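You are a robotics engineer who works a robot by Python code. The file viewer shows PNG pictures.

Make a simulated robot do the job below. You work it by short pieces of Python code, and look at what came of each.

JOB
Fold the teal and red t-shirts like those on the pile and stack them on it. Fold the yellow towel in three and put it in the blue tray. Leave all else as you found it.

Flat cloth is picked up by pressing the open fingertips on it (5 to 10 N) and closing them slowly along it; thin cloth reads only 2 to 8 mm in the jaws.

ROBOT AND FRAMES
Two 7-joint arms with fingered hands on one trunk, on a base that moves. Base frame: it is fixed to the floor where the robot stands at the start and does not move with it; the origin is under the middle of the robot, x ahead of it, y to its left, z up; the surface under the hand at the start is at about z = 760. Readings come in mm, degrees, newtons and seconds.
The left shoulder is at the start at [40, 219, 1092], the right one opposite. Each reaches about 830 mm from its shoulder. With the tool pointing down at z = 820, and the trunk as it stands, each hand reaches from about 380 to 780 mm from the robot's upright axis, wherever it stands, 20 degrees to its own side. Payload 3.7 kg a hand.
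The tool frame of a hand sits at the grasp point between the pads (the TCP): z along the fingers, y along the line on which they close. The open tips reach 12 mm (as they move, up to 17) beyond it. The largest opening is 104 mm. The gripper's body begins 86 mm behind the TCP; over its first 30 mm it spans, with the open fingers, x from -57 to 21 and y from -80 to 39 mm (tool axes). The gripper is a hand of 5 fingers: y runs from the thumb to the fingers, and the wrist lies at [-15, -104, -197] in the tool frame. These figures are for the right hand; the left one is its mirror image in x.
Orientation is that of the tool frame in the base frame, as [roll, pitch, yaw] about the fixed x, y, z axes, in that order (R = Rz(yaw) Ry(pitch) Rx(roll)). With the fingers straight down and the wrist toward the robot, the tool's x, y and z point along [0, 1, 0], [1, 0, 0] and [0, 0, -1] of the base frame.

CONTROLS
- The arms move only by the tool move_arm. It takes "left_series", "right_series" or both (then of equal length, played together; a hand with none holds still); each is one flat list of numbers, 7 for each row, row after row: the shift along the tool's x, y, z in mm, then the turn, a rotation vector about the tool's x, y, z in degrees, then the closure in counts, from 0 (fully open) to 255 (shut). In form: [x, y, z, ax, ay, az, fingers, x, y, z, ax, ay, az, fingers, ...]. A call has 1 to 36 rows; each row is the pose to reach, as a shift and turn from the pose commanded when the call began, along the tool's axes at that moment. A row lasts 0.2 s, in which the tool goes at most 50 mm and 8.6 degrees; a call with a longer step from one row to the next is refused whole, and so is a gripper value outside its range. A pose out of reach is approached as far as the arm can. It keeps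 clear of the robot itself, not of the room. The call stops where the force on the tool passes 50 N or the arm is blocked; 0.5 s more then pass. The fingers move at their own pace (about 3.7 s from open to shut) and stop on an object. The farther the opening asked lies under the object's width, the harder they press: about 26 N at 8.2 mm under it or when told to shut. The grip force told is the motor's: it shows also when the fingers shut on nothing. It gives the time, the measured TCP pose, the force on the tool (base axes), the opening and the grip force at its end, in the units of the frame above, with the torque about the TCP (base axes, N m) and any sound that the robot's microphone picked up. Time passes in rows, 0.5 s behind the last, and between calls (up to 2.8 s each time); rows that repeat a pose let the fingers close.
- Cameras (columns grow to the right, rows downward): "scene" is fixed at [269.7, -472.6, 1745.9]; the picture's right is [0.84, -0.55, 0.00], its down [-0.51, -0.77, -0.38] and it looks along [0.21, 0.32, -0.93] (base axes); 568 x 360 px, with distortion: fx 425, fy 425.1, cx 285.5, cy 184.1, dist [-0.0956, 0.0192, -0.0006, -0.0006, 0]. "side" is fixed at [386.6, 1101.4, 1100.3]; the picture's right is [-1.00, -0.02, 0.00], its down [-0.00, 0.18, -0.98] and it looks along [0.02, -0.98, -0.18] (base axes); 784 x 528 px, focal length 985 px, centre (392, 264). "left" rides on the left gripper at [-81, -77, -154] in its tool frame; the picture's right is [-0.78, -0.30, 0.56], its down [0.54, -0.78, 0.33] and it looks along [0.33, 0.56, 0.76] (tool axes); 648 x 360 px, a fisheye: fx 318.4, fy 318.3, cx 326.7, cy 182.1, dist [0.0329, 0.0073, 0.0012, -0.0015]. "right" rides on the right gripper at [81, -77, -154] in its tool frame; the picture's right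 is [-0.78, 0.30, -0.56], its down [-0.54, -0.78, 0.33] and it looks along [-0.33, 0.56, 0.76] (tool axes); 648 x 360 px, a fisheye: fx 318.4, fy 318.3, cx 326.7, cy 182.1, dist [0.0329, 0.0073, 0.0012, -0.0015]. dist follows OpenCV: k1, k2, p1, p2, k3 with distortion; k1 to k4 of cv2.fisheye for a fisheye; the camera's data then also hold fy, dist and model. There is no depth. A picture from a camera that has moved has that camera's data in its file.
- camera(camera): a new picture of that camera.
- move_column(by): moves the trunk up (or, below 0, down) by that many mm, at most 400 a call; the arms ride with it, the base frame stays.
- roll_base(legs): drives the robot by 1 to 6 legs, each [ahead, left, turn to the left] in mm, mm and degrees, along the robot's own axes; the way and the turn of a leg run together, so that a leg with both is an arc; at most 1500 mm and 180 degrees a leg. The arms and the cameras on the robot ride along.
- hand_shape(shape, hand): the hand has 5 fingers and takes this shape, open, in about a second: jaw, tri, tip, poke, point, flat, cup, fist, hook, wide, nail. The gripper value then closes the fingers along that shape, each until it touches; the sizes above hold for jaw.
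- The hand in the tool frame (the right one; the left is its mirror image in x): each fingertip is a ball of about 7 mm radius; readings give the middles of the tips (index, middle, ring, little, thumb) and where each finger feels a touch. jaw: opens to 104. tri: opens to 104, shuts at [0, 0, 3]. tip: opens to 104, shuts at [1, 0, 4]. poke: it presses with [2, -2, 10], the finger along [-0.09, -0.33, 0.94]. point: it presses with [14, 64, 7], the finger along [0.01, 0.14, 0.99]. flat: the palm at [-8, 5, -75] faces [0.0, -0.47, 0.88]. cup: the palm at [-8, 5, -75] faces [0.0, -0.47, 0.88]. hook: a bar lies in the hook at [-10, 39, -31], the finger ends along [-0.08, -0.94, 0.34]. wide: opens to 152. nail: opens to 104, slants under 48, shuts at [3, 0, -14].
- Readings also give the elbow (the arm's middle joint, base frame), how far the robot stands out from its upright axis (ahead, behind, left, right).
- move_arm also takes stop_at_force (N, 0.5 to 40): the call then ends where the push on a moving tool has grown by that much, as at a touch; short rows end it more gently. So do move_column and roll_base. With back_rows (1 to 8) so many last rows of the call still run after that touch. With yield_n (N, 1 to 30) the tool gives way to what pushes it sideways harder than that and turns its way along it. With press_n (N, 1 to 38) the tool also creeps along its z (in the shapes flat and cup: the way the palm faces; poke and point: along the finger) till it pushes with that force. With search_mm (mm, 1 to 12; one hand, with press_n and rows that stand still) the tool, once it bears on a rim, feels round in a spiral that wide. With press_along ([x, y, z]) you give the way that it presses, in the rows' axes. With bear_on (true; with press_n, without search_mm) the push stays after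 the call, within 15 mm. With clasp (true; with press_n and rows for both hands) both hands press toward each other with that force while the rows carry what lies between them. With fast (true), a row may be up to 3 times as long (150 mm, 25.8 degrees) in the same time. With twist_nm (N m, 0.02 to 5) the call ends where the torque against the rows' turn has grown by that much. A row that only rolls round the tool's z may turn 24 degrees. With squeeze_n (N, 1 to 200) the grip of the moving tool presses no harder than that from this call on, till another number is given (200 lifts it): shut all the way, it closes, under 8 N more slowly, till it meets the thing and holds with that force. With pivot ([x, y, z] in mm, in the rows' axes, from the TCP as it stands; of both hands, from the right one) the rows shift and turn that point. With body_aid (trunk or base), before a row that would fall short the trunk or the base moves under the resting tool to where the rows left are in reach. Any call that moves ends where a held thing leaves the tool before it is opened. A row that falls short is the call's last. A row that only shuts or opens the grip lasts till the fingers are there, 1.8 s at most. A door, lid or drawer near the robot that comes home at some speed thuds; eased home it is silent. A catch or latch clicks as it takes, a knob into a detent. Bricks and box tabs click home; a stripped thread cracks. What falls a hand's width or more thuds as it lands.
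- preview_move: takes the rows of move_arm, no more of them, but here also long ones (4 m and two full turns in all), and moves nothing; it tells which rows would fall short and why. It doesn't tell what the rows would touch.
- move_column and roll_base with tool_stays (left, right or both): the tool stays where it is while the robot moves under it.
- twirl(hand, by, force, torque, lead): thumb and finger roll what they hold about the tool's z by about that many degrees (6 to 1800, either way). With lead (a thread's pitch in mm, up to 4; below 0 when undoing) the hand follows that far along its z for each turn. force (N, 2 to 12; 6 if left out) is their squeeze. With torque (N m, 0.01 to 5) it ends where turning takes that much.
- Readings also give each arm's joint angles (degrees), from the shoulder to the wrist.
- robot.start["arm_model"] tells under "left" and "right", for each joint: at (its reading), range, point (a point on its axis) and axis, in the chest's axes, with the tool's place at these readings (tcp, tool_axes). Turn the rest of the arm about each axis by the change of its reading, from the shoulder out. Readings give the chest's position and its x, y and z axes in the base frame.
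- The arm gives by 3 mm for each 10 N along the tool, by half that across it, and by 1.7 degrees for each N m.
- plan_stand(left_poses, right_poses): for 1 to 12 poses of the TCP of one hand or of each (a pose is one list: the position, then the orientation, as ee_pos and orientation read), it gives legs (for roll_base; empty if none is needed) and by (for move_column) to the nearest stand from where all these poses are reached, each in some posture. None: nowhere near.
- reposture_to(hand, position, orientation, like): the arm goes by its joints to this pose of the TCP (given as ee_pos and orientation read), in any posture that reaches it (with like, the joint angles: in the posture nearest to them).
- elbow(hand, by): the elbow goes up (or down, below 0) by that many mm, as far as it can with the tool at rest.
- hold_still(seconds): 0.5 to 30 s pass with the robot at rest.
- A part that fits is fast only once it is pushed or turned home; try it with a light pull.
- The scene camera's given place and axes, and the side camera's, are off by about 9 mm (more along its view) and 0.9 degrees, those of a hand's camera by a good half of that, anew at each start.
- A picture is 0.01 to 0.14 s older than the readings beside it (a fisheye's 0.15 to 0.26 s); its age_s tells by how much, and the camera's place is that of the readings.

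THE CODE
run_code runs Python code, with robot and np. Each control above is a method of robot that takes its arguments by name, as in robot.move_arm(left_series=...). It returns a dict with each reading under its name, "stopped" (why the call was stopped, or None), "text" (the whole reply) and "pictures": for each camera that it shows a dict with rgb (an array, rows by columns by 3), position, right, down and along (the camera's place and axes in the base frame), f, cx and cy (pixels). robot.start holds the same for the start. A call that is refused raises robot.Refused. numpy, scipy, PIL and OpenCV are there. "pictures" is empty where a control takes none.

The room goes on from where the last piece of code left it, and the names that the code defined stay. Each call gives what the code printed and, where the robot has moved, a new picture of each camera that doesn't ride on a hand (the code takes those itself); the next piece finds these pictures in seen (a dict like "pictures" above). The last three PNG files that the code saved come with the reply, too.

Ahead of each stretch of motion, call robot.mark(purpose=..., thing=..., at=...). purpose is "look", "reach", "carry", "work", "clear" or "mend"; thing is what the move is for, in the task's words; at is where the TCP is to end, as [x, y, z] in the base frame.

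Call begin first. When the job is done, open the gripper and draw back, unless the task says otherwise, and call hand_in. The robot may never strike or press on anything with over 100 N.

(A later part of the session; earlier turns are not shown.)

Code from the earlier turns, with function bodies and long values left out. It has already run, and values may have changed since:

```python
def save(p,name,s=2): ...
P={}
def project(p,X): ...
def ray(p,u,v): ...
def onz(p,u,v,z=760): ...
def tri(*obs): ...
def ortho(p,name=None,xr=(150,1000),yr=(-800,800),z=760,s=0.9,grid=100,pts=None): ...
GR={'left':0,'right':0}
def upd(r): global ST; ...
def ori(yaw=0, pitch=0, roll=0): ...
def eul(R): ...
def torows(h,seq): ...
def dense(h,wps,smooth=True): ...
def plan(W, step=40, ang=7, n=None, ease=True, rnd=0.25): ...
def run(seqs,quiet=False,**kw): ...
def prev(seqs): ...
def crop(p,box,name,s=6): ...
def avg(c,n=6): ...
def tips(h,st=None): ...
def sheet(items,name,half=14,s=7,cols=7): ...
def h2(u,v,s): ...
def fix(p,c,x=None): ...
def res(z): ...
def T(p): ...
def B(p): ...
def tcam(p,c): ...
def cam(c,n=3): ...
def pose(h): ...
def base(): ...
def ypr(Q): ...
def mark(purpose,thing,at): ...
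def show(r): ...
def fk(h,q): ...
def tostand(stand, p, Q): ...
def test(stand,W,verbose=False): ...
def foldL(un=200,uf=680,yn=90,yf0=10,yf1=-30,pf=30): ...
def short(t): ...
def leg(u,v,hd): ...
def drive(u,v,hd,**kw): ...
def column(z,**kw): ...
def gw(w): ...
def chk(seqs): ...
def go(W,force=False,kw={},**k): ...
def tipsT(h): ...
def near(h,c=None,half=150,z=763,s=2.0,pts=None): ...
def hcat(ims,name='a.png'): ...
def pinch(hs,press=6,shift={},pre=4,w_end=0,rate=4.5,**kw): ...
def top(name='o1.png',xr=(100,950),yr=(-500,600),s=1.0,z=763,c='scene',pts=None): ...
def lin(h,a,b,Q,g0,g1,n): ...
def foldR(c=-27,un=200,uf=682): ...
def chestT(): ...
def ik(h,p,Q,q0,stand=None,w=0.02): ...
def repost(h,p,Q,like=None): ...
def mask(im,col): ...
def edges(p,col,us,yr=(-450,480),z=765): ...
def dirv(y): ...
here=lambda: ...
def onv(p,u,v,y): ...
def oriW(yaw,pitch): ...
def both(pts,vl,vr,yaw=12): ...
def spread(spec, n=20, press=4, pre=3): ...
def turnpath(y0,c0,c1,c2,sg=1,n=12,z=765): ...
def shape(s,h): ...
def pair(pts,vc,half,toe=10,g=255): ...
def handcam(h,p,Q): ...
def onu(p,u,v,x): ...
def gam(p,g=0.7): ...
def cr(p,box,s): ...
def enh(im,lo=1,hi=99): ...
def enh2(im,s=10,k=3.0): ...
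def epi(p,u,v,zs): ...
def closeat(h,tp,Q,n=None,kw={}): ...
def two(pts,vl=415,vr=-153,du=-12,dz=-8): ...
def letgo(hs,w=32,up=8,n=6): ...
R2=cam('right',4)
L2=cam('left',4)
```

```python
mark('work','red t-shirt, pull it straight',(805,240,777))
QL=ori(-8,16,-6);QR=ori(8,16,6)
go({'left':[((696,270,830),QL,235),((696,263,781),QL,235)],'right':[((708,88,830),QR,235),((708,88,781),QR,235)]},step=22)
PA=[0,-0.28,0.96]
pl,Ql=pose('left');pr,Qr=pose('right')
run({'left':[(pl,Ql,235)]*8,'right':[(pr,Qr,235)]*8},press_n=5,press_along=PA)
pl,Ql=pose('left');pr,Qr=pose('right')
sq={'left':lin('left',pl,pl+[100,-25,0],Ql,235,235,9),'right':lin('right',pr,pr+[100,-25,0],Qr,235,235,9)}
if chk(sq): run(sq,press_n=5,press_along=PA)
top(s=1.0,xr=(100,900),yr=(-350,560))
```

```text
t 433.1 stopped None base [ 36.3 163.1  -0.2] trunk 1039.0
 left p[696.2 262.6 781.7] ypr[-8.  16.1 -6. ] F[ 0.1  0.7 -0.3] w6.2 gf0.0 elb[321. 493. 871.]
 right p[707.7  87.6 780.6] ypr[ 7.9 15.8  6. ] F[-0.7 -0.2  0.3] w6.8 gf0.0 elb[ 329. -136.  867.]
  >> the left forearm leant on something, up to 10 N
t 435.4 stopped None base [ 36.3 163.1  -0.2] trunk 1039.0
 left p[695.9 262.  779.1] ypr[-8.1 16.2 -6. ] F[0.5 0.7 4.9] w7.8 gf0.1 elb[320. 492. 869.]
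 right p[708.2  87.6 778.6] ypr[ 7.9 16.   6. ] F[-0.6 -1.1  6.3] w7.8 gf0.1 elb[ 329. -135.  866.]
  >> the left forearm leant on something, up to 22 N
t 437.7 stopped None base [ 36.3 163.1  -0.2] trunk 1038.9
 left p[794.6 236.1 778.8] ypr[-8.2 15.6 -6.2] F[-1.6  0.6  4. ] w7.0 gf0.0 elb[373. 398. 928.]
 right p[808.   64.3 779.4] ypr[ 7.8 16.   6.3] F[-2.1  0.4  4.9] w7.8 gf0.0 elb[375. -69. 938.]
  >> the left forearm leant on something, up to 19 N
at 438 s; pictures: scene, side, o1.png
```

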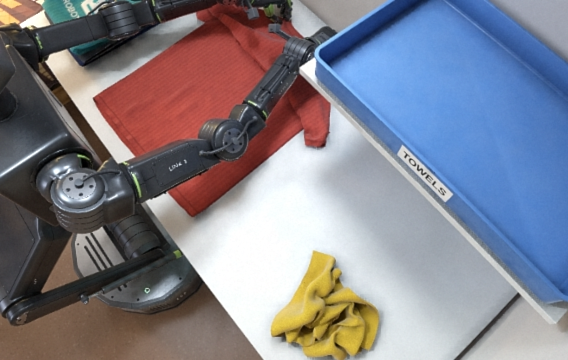

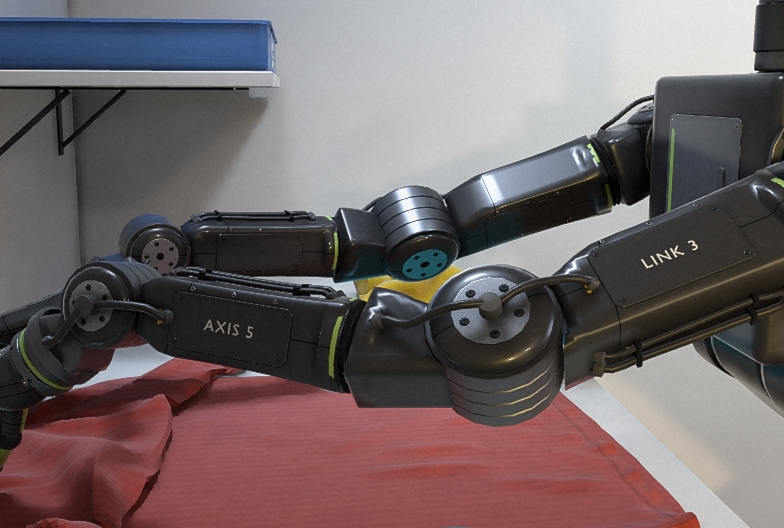

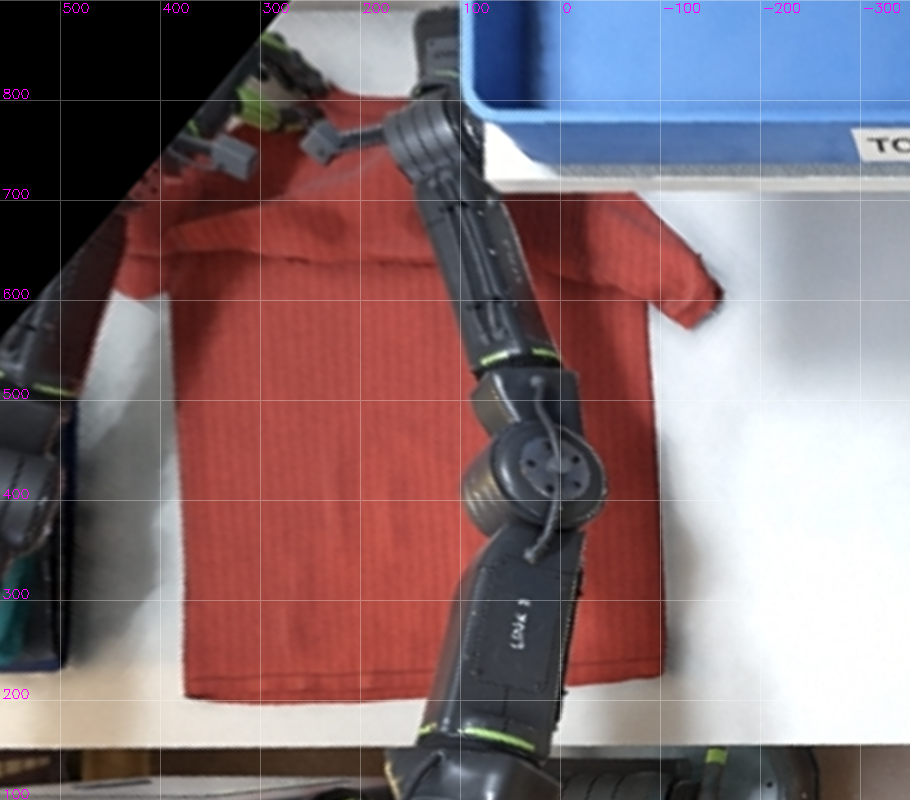

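```python
drive(68,158,0)
top(s=1.0,xr=(100,900),yr=(-350,800))
```

```text
t 439.3 stopped None base [ 66.1 158.6  -0.2] trunk 1038.9
 left p[827.1 235.2 779.3] ypr[-7.9 15.8 -6.1] F[-0.8  0.2  2.8] w6.0 gf0.1 elb[404. 394. 928.]
 right p[840.5  61.7 779.3] ypr[ 8.  16.2  6.4] F[-1.1  0.4  5.1] w8.3 gf0.1 elb[408. -73. 939.]
at 439 s; pictures: scene, side, o1.png
```

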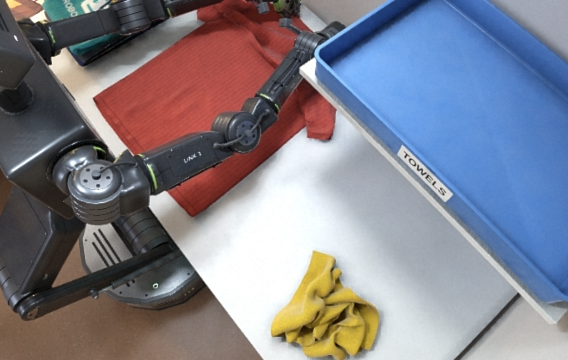

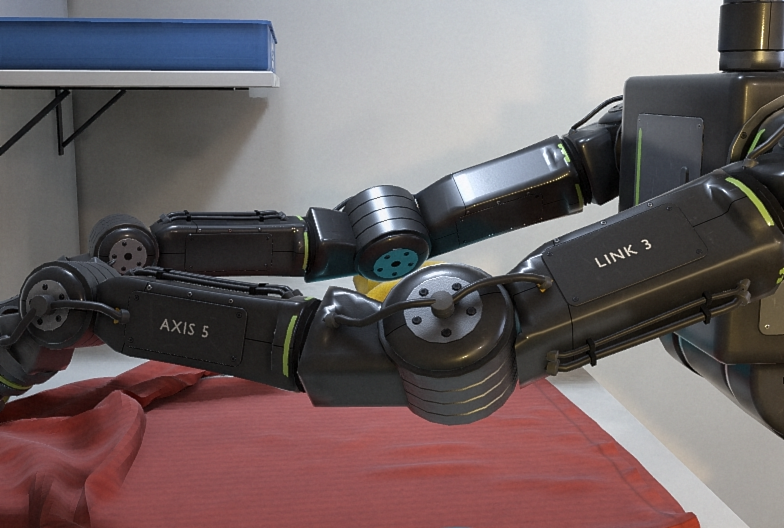

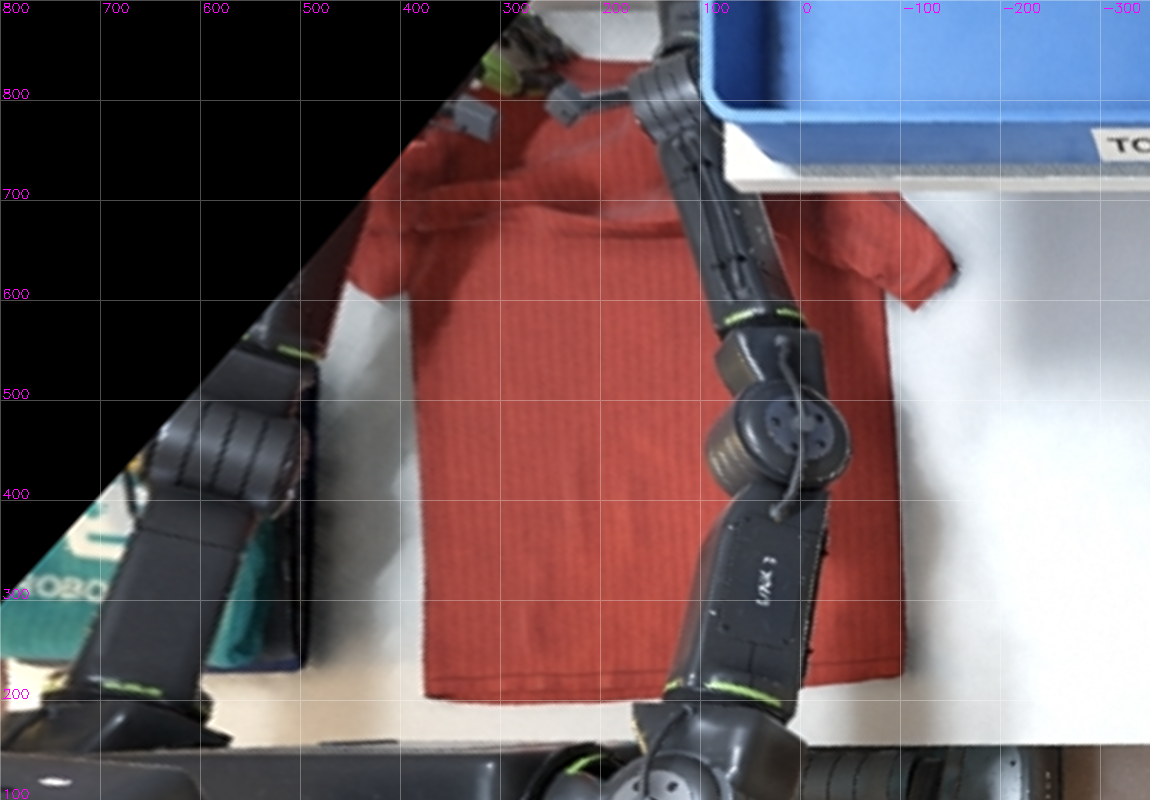

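```python
def elbow(h,by):
    r=upd(robot.elbow(hand=h,by=by)); show(r); return r
mark('reach','red t-shirt, hem',(232,315,780))
pl,Ql=pose('left');pr,Qr=pose('right')
go({'left':[(pl+[-8,0,45],Ql,235),((660,300,900),ori(-15,8),235)],'right':[(pr+[-8,0,45],Qr,235),((660,-10,880),ori(15,10),235)]},step=35)
drive(-190,140,0)
elbow('left',70)
QL=ori(-25,1);QR=ori(25,1)
go({'left':[((250,315,850),QL,235),((232,315,790),QL,235)],'right':[((268,-45,850),QR,235),((252,-45,790),QR,235)]},step=30)
top(s=1.0,xr=(100,900),yr=(-350,800))
```

```text
t 441.5 stopped None base [ 66.2 158.6  -0.2] trunk 1037.8
 left p[659.4 299.2 899.1] ypr[-15.   8.   0.] F[-0.1  0.7 -0.6] w6.0 gf0.0 elb[362. 530. 930.]
 right p[659.9 -10.  880.6] ypr[14.9 10.1  0.1] F[-0.4 -0.3  0. ] w6.5 gf0.1 elb[ 342. -231.  909.]
t 443.9 stopped None base [-193.2  134.2    0.1] trunk 1037.9
 left p[404.1 281.8 899.7] ypr[-14.8   7.9   0. ] F[-0.1  0.  -0.6] w6.0 gf0.1 elb[105. 511. 930.]
 right p[404.8 -27.7 879.7] ypr[15.1 10.   0.1] F[-0.3  0.2 -0.2] w6.5 gf0.1 elb[  89. -250.  909.]
t 445.2 stopped None base [-193.2  134.2    0.1] trunk 1037.9
 left p[404.2 281.6 899.7] ypr[-15.   8.   0.] F[-0.1  0.1 -0.5] w6.0 gf0.1 elb[100. 547. 997.]
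 right p[404.9 -27.5 879.8] ypr[15.1 10.   0.1] F[-0.6 -0.1 -0.1] w6.5 gf0.1 elb[  89. -250.  909.]
t 448.4 stopped None base [-193.2  134.2    0.1] trunk 1038.0
 left p[232.6 313.6 790. ] ypr[-24.8   1.   -0.1] F[ 0.1  0.5 -0.7] w6.0 gf0.0 elb[ -2. 630. 972.]
 right p[251.9 -45.  789.9] ypr[25.2  1.  -0.1] F[-0.2  0.2 -0.2] w6.5 gf0.1 elb[  -9. -320.  880.]
at 448 s; pictures: scene, side, o1.png
```

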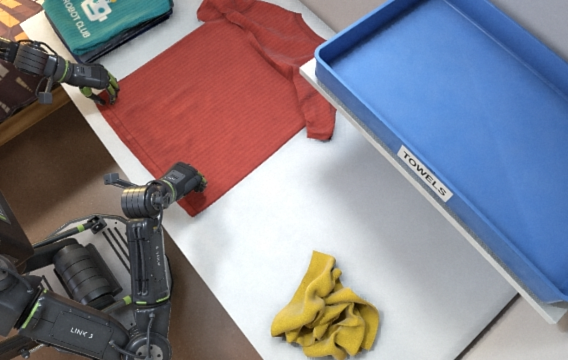

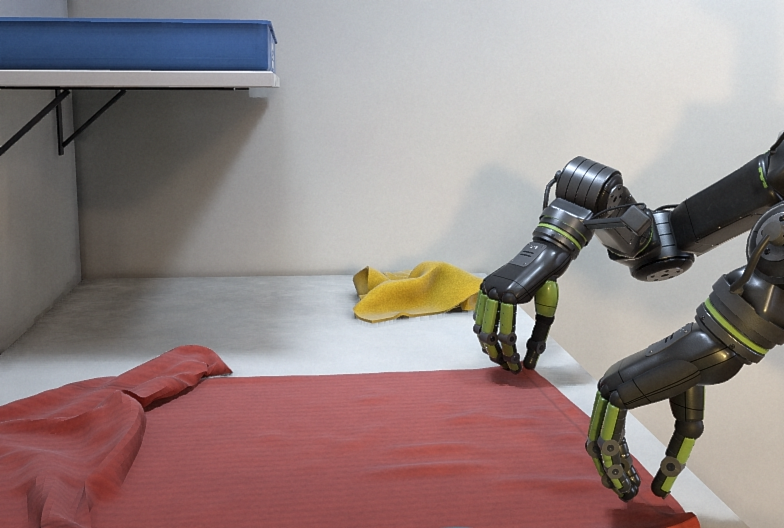

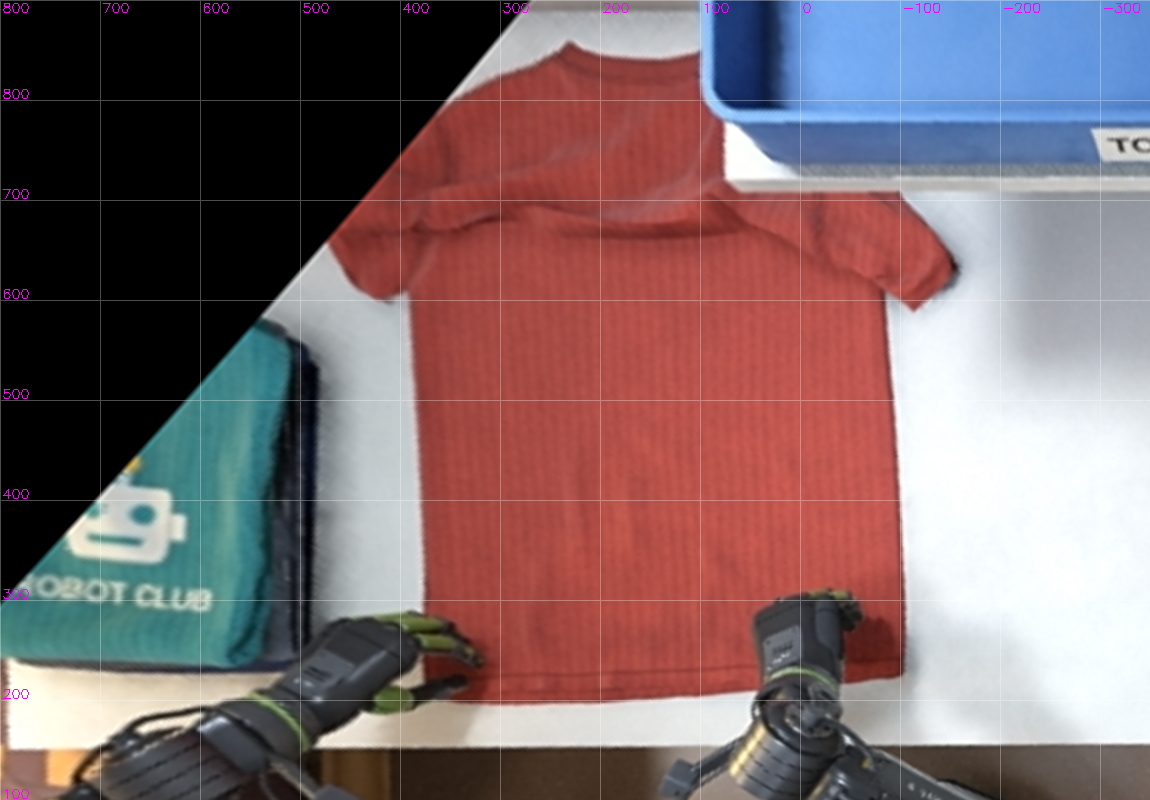

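```python
mark('work','red t-shirt, pull it straight',(188,326,775))
go({'left':[((232,315,778),QL,235)],'right':[((252,-45,778),QR,235)]},n=1,kw=dict(quiet=True))
pl,Ql=pose('left');pr,Qr=pose('right')
run({'left':[(pl,Ql,235)]*7,'right':[(pr,Qr,235)]*7},press_n=5)
pl,Ql=pose('left');pr,Qr=pose('right')
sq={'left':lin('left',pl,pl+[-44,12,0],Ql,235,235,7),'right':lin('right',pr,pr+[-64,11,0],Qr,235,235,7)}
if chk(sq): run(sq,press_n=5)
top(s=1.1,xr=(100,900),yr=(-300,560))
```

```text
t 451.1 stopped None base [-193.2  134.2    0.1] trunk 1038.1
 left p[232.2 316.1 774.4] ypr[-24.8   1.1   0. ] F[0.4 0.3 2.2] w9.6 gf10.9 elb[ -6. 630. 966.]
 right p[252.2 -44.6 775. ] ypr[24.7  1.3 -0.2] F[-0.1 -0.3  5.3] w8.6 gf0.1 elb[ -15. -319.  875.]
t 453.1 stopped None base [-193.2  134.2    0.1] trunk 1038.2
 left p[188.5 327.4 775.7] ypr[-24.8   1.4   0. ] F[1.5 0.1 5.1] w3.1 gf0.9 elb[-39. 648. 976.]
 right p[188.1 -33.9 774.5] ypr[24.8  1.3 -0.2] F[1.4 0.3 5.1] w9.1 gf0.1 elb[ -43. -334.  877.]
at 453 s; pictures: scene, side, o1.png
```

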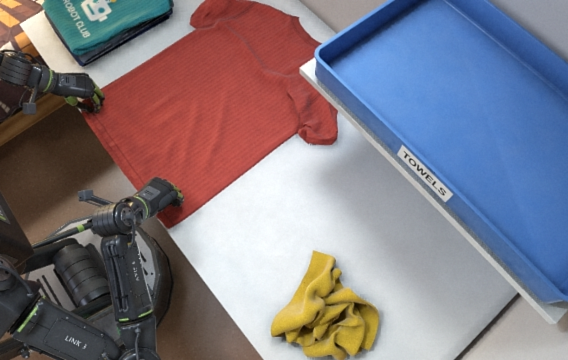

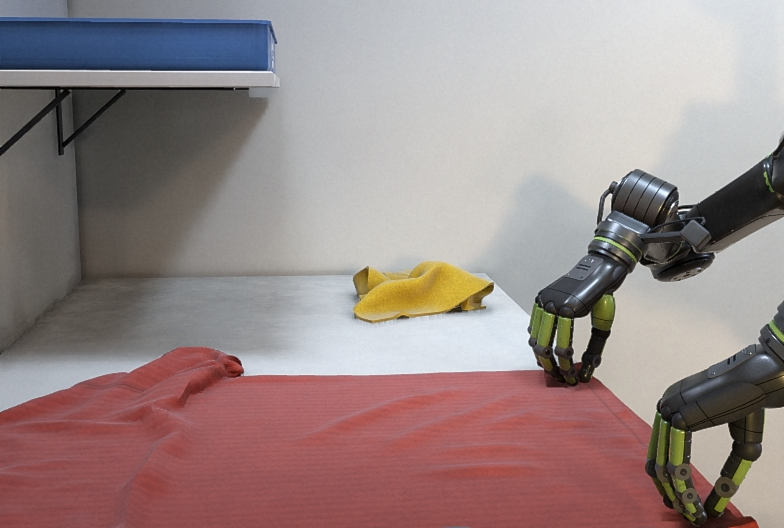

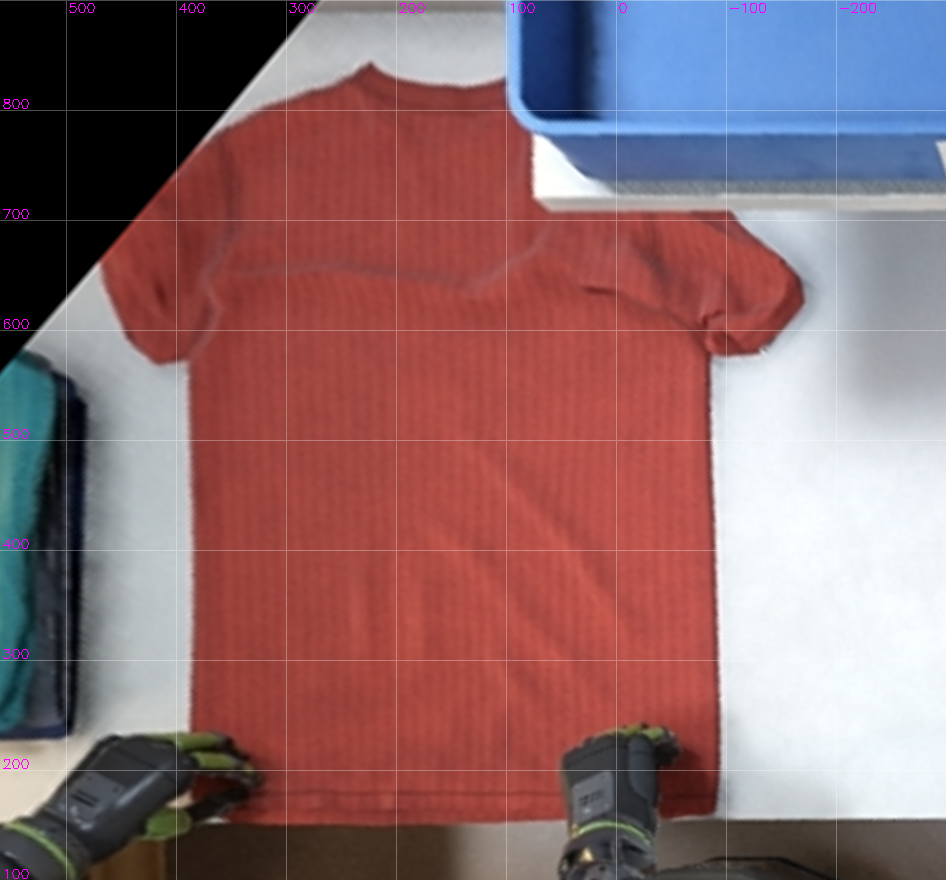

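```python
mark('reach','red t-shirt, left sleeve',(640,480,880))
pl,Ql=pose('left');pr,Qr=pose('right')
go({'left':[(pl+[4,0,45],Ql,215),((300,380,930),ori(0,8),gw(40))],'right':[(pr+[4,0,45],Qr,215),((260,-10,890),ori(55,5),gw(30))]},step=35)
drive(-72,245,-20)
go({'left':[((635,500,890),ori(10,8),gw(46))]},step=35)
L2=cam('left',10); hcat([enh2(cr(L2,(300,0,648,360),2.6),k=2.5),near('left',c=(690,400),half=140,z=772,s=2.0,pts=[])],'a.png')
```

```text
t 455.8 stopped None base [-193.2  134.2    0.1] trunk 1039.7
 left p[299.9 379.4 925.5] ypr[-0.5  7.5  0.1] F[-0.4  0.  -0.8] w40.3 gf0.0 elb[  16.  627. 1014.]
 right p[261.  -10.9 885.9] ypr[55.   5.   0.2] F[-0.5  0.3 -0.5] w28.6 gf0.1 elb[  41. -304.  913.]
t 457.9 stopped None base [-69.2 249.5 -19.9] trunk 1039.7
 left p[474.5 307.1 925.5] ypr[-20.1   7.6   0.2] F[-0.7  0.1 -0.4] w40.3 gf0.0 elb[ 292.  635. 1014.]
 right p[303.7 -46.3 885.8] ypr[34.9  5.   0.2] F[-0.4  0.6  0. ] w28.6 gf0.0 elb[  -4. -245.  913.]
t 460.8 stopped None base [-69.2 249.6 -19.9] trunk 1040.1
 left p[634.7 499.8 890.8] ypr[10.1  7.9  0.2] F[-0.3  0.5 -0.8] w46.0 gf0.0 elb[ 271.  660. 1009.]
 right p[303.8 -46.1 885.8] ypr[34.9  5.   0.2] F[-0.2  0.2 -0.3] w28.6 gf0.0 elb[  -4. -245.  913.]
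at 461 s; pictures: scene, side, a.png
```

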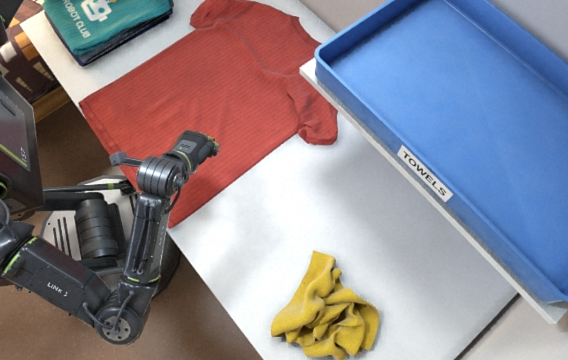

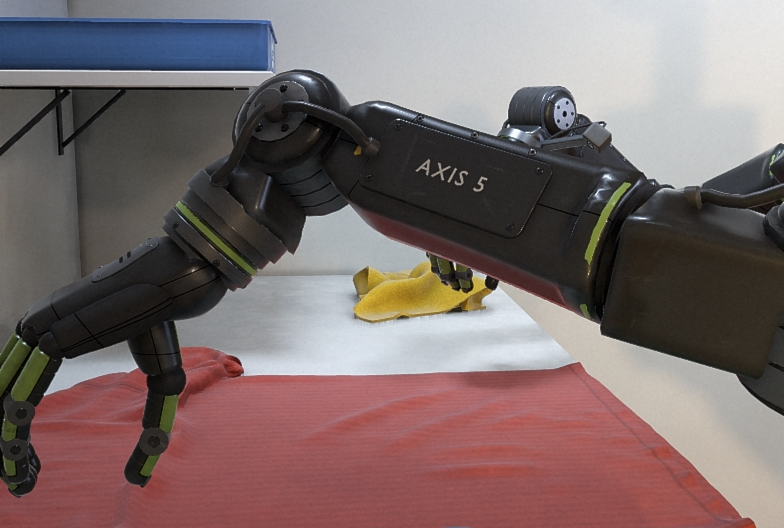

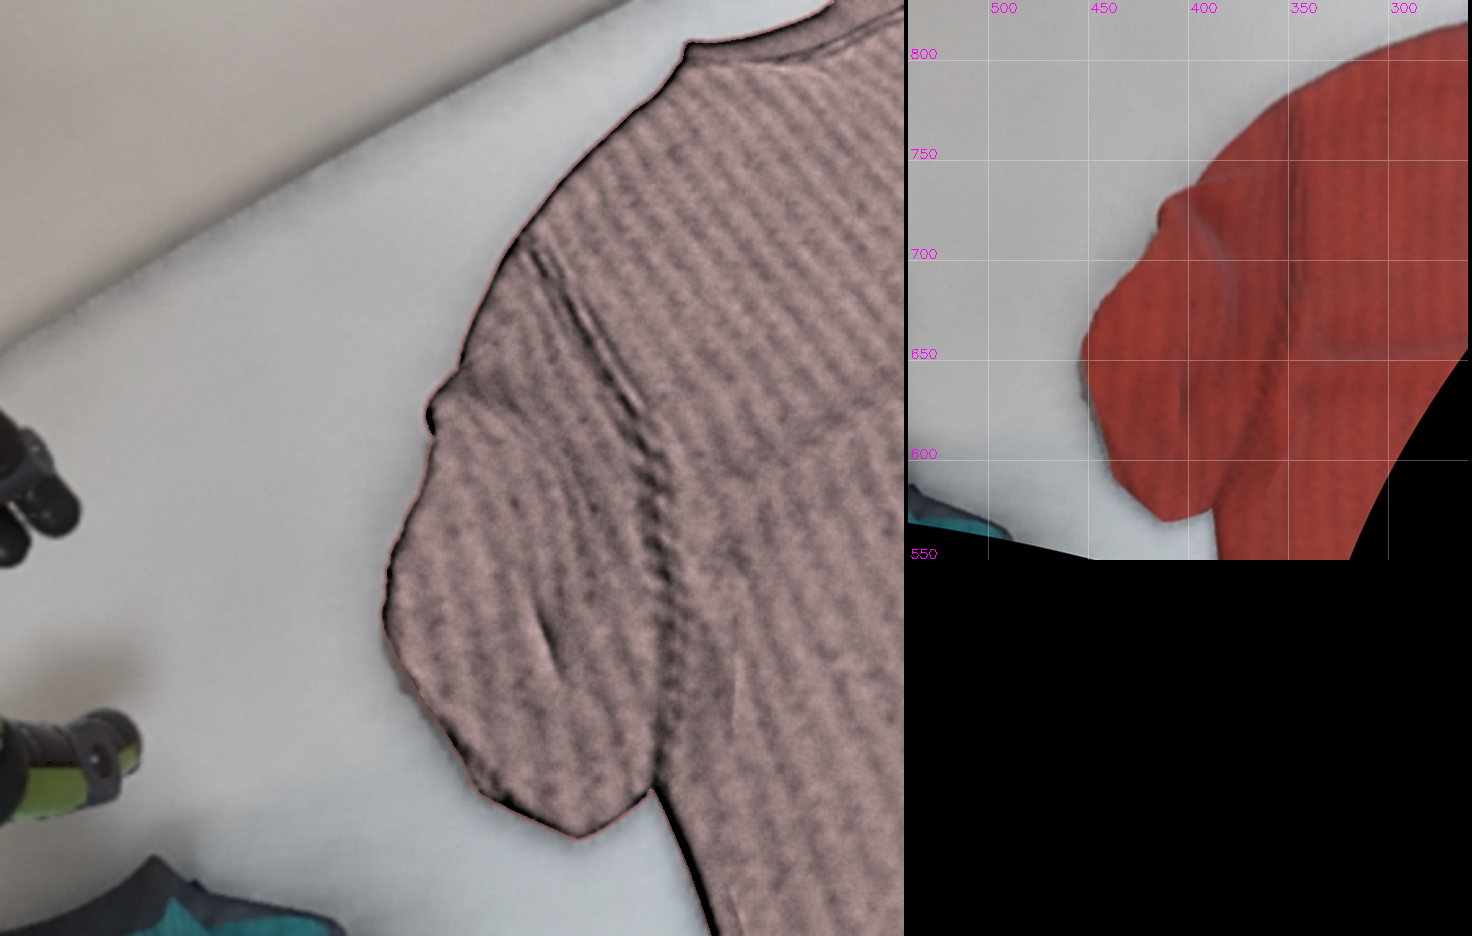

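```python
QL=ori(10,2.5);QR=ori(90,2)
go({'left':[((660,460,865),ori(10,5),gw(46)),((675,428,825),QL,gw(46))],'right':[((230,200,860),ori(80,3),gw(36)),((186,350,805),QR,gw(36))]},step=32)
cam('left');cam('right'); hcat([near('left',half=100,z=775),near('right',half=100)])
```

```text
t 464.3 stopped None base [-69.2 249.6 -19.9] trunk 1039.0
 left p[675.5 428.  825. ] ypr[10.1  2.6 -0.2] F[-0.2  0.5 -0.8] w46.0 gf0.1 elb[320. 589. 986.]
 right p[185.6 350.7 804.3] ypr[90.2  1.8  0. ] F[ 0.   0.1 -0.4] w34.6 gf0.1 elb[169. -32. 889.]
at 464 s; pictures: scene, side, a.png
```

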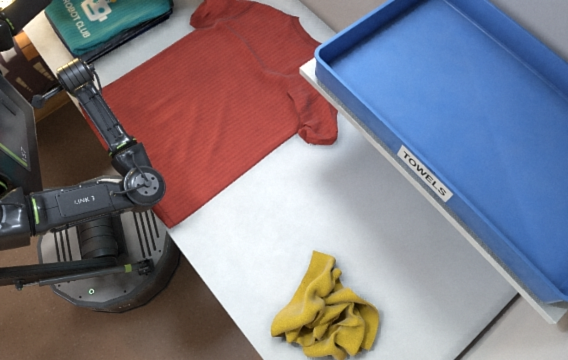

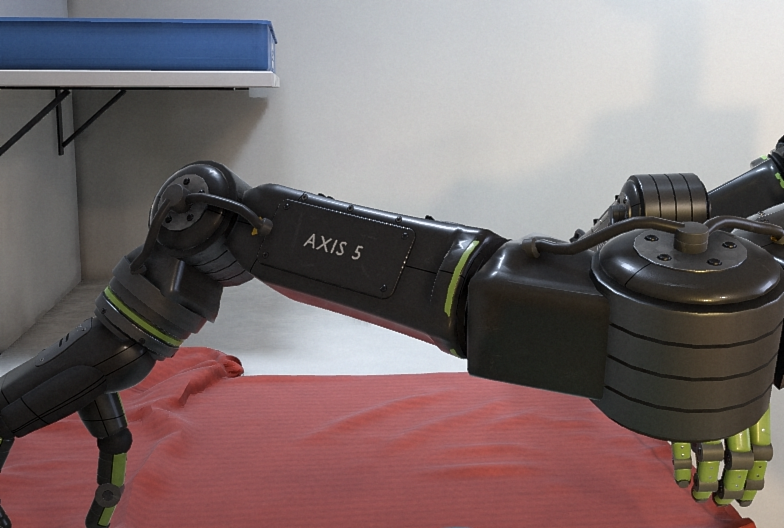

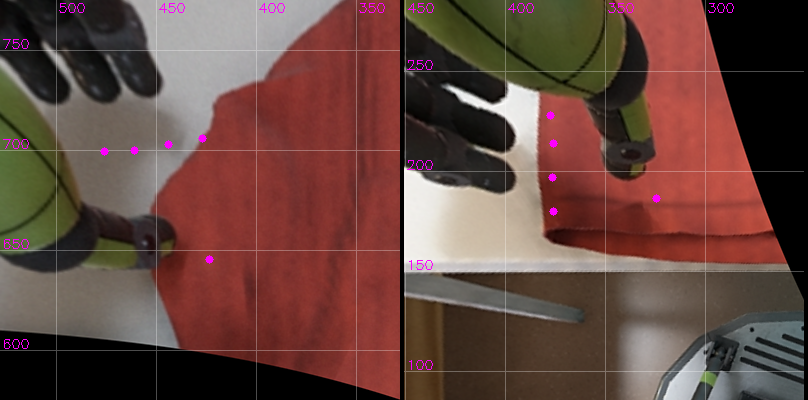

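```python
go({'left':[((668,424,782),QL,gw(46))],'right':[((191,349,778),QR,gw(36))]},step=14,n=4)
pl,Ql=pose('left');pr,Qr=pose('right')
def pinch2(spec,press=7,pre=6,rate=4.5):
    # spec: hand -> shift during its own closing
    ns={h:int(np.ceil((255-GR[h])/255*104/rate)) for h in spec}; N=max(ns.values()); sq={}
    for h,s in spec.items():
        p,Q=pose(h); s=np.array(s,float); n=ns[h]
        sq[h]=[(p,Q,GR[h])]*pre+[(p+s*min(1,(i+1)/n),Q,GR[h]+(255-GR[h])*min(1,(i+1)/n)) for i in range(N)]+[(p+s,Q,255)]*3
    return run(sq,press_n=press)
pinch2({'left':(0,0,0),'right':(0,-15,0)})
cam('left');cam('right'); hcat([P['left']['rgb'],P['right']['rgb']]); edges(cam('scene'),'red',[260,340,420,500,560])
```

```text
t 465.4 stopped None base [-69.2 249.6 -19.9] trunk 1040.7
 left p[667.2 424.  781.8] ypr[10.   2.7 -0.3] F[-0.1  0.4  0.1] w46.0 gf0.0 elb[314. 591. 970.]
 right p[191.2 348.4 778.6] ypr[90.1  1.9  0.1] F[ 0.1  0.3 -0.3] w34.6 gf0.1 elb[166. -43. 891.]
t 469.9 stopped None base [-69.2 249.5 -19.9] trunk 1040.6
 left p[668.1 422.9 773.6] ypr[ 9.9  2.6 -0.2] F[-2.6 -0.3  7. ] w8.6 gf26.1 elb[315. 588. 966.]
 right p[190.9 335.  771.7] ypr[90.2  2.7 -0.2] F[0.8 1.  8.1] w5.7 gf26.0 elb[158. -59. 886.]
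  >> left_touch: [[-8.7, 11.9, 11.2], -, -, -, -] | right_touch: [[3.9, 14.0, 12.0], -, -, -, -]
260 (np.int64(357), np.int64(-86), np.int64(443)); 340 (np.int64(371), np.int64(-87), np.int64(458)); 420 (np.int64(383), np.int64(-86), np.int64(469)); 500 (np.int64(391), np.int64(-85), np.int64(476)); 560 (np.int64(397), np.int64(-85), np.int64(482));
at 470 s; pictures: scene, side, a.png
```

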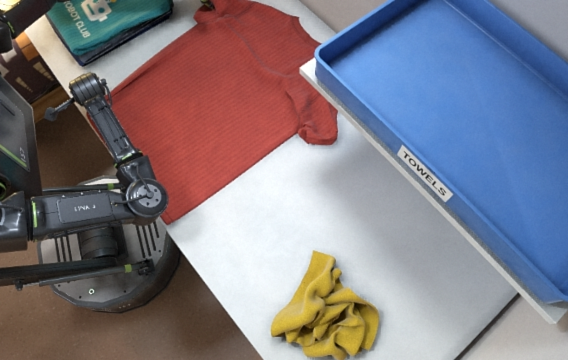

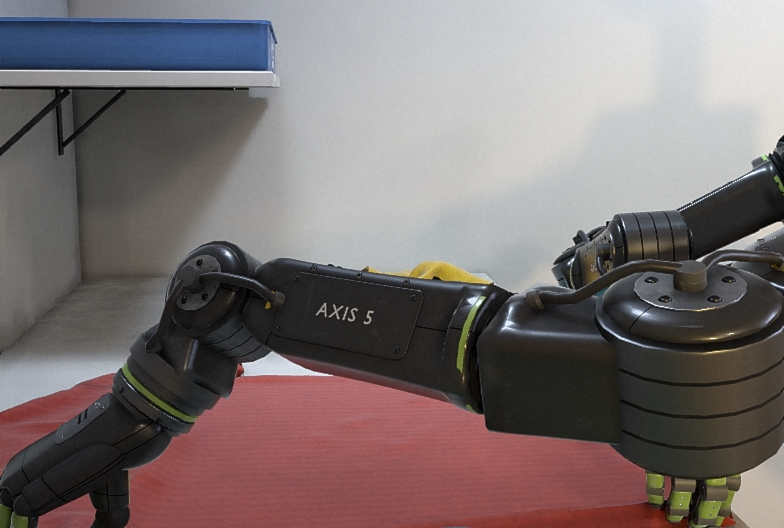

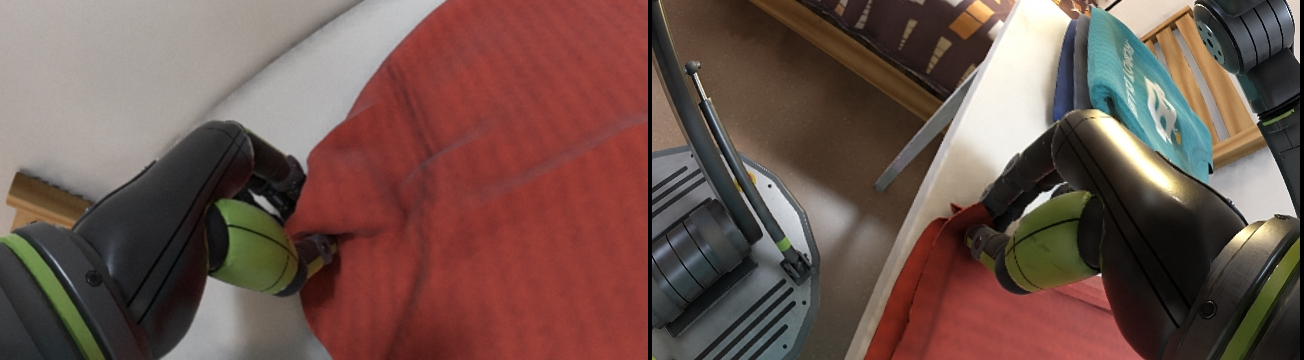

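```python
mark('work','red t-shirt, fold left side',(672,180,792))
W={'left':[((668,400,830),ori(6,8,4)),((670,350,872),ori(1,14,11)),((672,295,885),ori(-4,18,18)),((672,240,870),ori(-10,22,24)),((672,200,835),ori(-15,24,28)),((672,182,795),ori(-18,25,30))],
   'right':[((191,326,798),ori(90,3)),((191,307,816),ori(90,9)),((191,283,823),ori(90,17)),((191,260,816),ori(90,26)),((191,242,802),ori(90,34)),((191,230,786),ori(90,40))]}
go(W,step=22)
top(s=0.9,yr=(-300,560)); edges(P['scene'],'red',[180,260,340,420,500,580,660,740,800])
```

```text
t 474.2 stopped None base [-69.2 249.6 -19.9] trunk 1040.2
 left p[671.3 182.  789.8] ypr[-18.2  24.8  30.1] F[-1.8  0.1  0.3] w4.4 gf25.8 elb[347. 411. 951.]
 right p[190.6 228.7 782.7] ypr[89.5 39.4  0.5] F[ 2.1  0.8 -0.4] w2.1 gf26.0 elb[  -5. -175.  817.]
180 (np.int64(-8), np.int64(-81), np.int64(73)); 260 (np.int64(291), np.int64(-86), np.int64(377)); 340 (np.int64(287), np.int64(-86), np.int64(373)); 420 (np.int64(284), np.int64(-86), np.int64(370)); 500 (np.int64(212), np.int64(-85), np.int64(297)); 580 (np.int64(215), np.int64(-129), np.int64(344)); 660 (np.int64(192), np.int64(-154), np.int64(346)); 740 (np.int64(275), np.int64(77), np.int64(198)); 800 (np.int64(272), np.int64(98), np.int64(174));
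at 474 s; pictures: scene, side, o1.png
```

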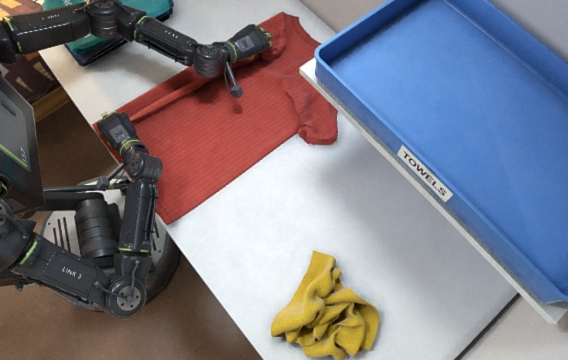

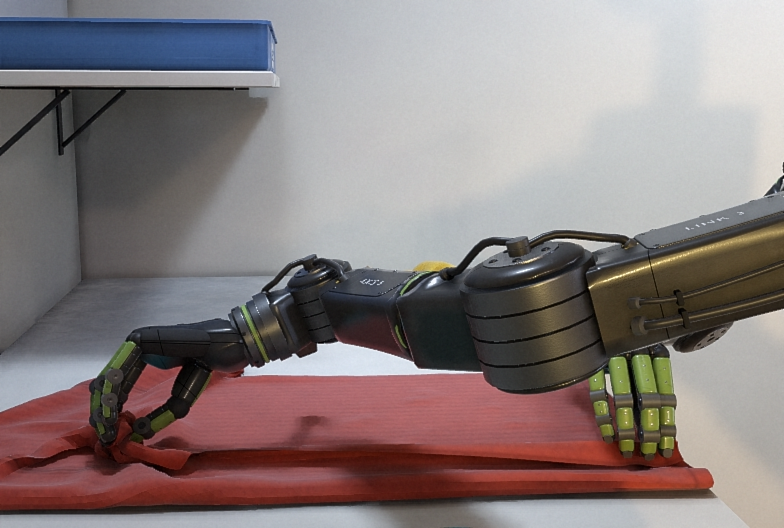

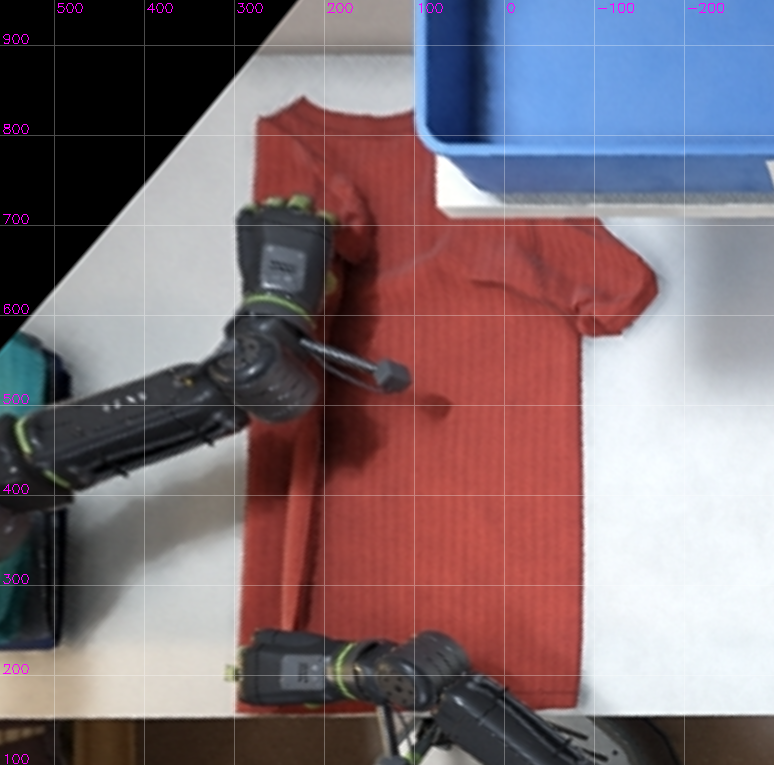

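```python
pl,Ql=pose('left');pr,Qr=pose('right')
sq={'left':[(pl,Ql,255)]*2+lin('left',pl,pl+[0,-14,8],Ql,235,gw(34),7),'right':lin('right',pr,pr+[0,-14,0],Qr,255,255,2)+lin('right',pr+[0,-14,0],pr+[0,-26,7],Qr,235,gw(28),7)}
if chk(sq): run(sq,quiet=True)
mark('clear','red t-shirt',(640,230,870))
go({'left':[(pl+[-5,-28,48],ori(-20,22,22),gw(36)),((640,235,875),ori(-45,10,8),gw(18))],'right':[(pr+[0,-62,42],ori(90,30),gw(30)),((195,190,855),ori(90,6),gw(12))]},step=30)
cam('left',8);cam('right'); hcat([enh2(cr(P['left'],(300,100,648,360),2.4),k=2),near('left',c=(670,200),half=120,z=778,pts=[]),near('right',c=(230,230),half=100,z=775,s=1.6,pts=[])])
```

```text
t 479.9 stopped None base [-69.2 249.6 -19.9] trunk 1039.7
 left p[640.9 235.8 874.9] ypr[-44.9  10.2   8.1] F[-0.2  0.1 -0.8] w20.0 gf0.0 elb[ 343.  543. 1004.]
 right p[195.6 190.7 854.7] ypr[90.1  6.1 -0.2] F[-0.1  0.4 -0.6] w11.4 gf0.2 elb[ 104. -187.  933.]
at 480 s; pictures: scene, side, a.png
```

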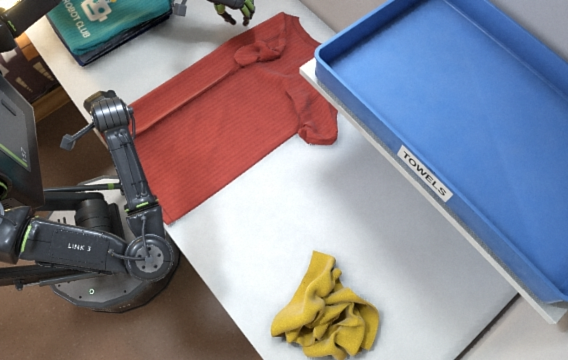

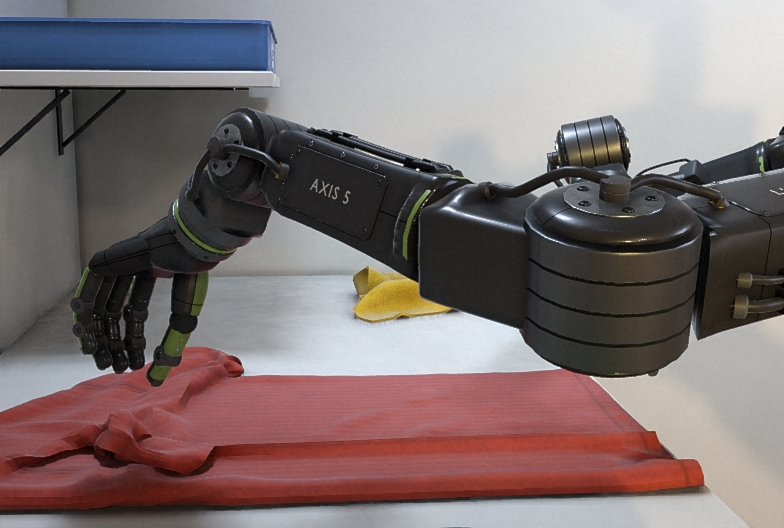

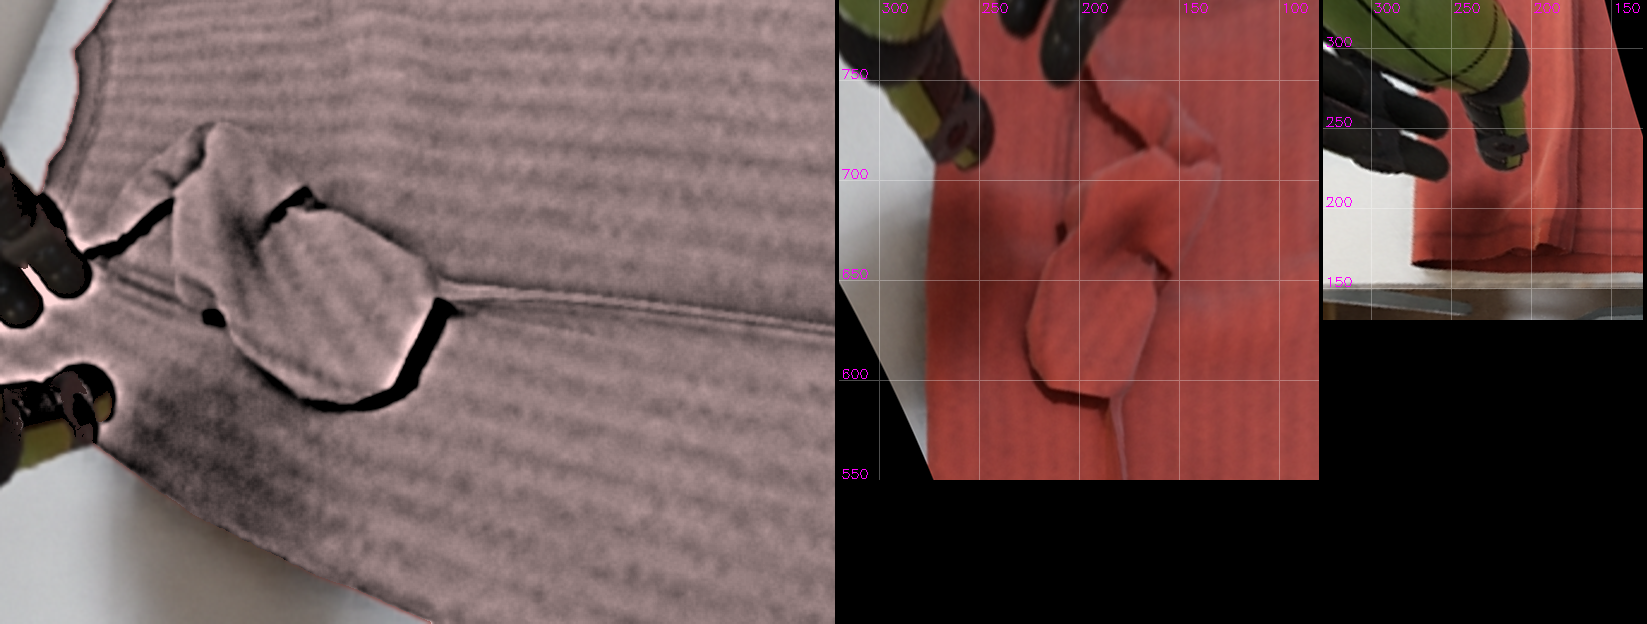

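```python
mark('work','red t-shirt, spread the left sleeve',(652,200,780))
QL=ori(-85,5,8)
print(short(test(here(),{'left':[((650,249,783),QL),((654,201,783),QL)]})))
go({'left':[((648,250,835),ori(-78,6,8),236),((650,249,785),QL,236)]},step=25)
pl,Ql=pose('left'); run({'left':[(pl,Ql,236)]*6},press_n=4)
spread({'left':(ori(-85,4,8),'t',104)},press=4,pre=1)
cam('left',4); hcat([enh2(cr(P['left'],(250,100,648,360),2),k=2),cr(cam('side'),(0,330,350,528),2)])
```

```text
ok
t 482.1 stopped None base [-69.2 249.6 -19.9] trunk 1039.2
 left p[648.6 248.  785.1] ypr[-85.1   4.9   7.9] F[ 0.   0.3 -0.6] w8.6 gf0.1 elb[352. 479. 973.]
 right p[195.5 190.7 854.7] ypr[90.1  6.1 -0.2] F[-0.2  0.4 -0.5] w11.4 gf0.1 elb[ 104. -187.  933.]
t 483.8 stopped None base [-69.2 249.6 -19.9] trunk 1039.4
 left p[649.8 246.9 777.2] ypr[-85.    5.1   8. ] F[-0.6  0.7  4.2] w7.0 gf0.1 elb[352. 473. 970.]
 right p[195.2 190.6 854.8] ypr[90.1  6.2 -0.2] F[-0.2  0.4 -0.5] w11.4 gf0.2 elb[ 104. -187.  933.]
t 488.9 stopped None base [-69.2 249.6 -19.9] trunk 1039.3
 left p[654.1 199.3 776.1] ypr[-85.1   3.6   7.9] F[-0.4  1.4  3.8] w96.2 gf0.1 elb[356. 415. 983.]
 right p[195.1 190.4 854.8] ypr[90.1  6.2 -0.2] F[-0.3  0.4 -0.7] w11.4 gf0.0 elb[ 104. -187.  933.]
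at 492 s; pictures: scene, side, a.png
```

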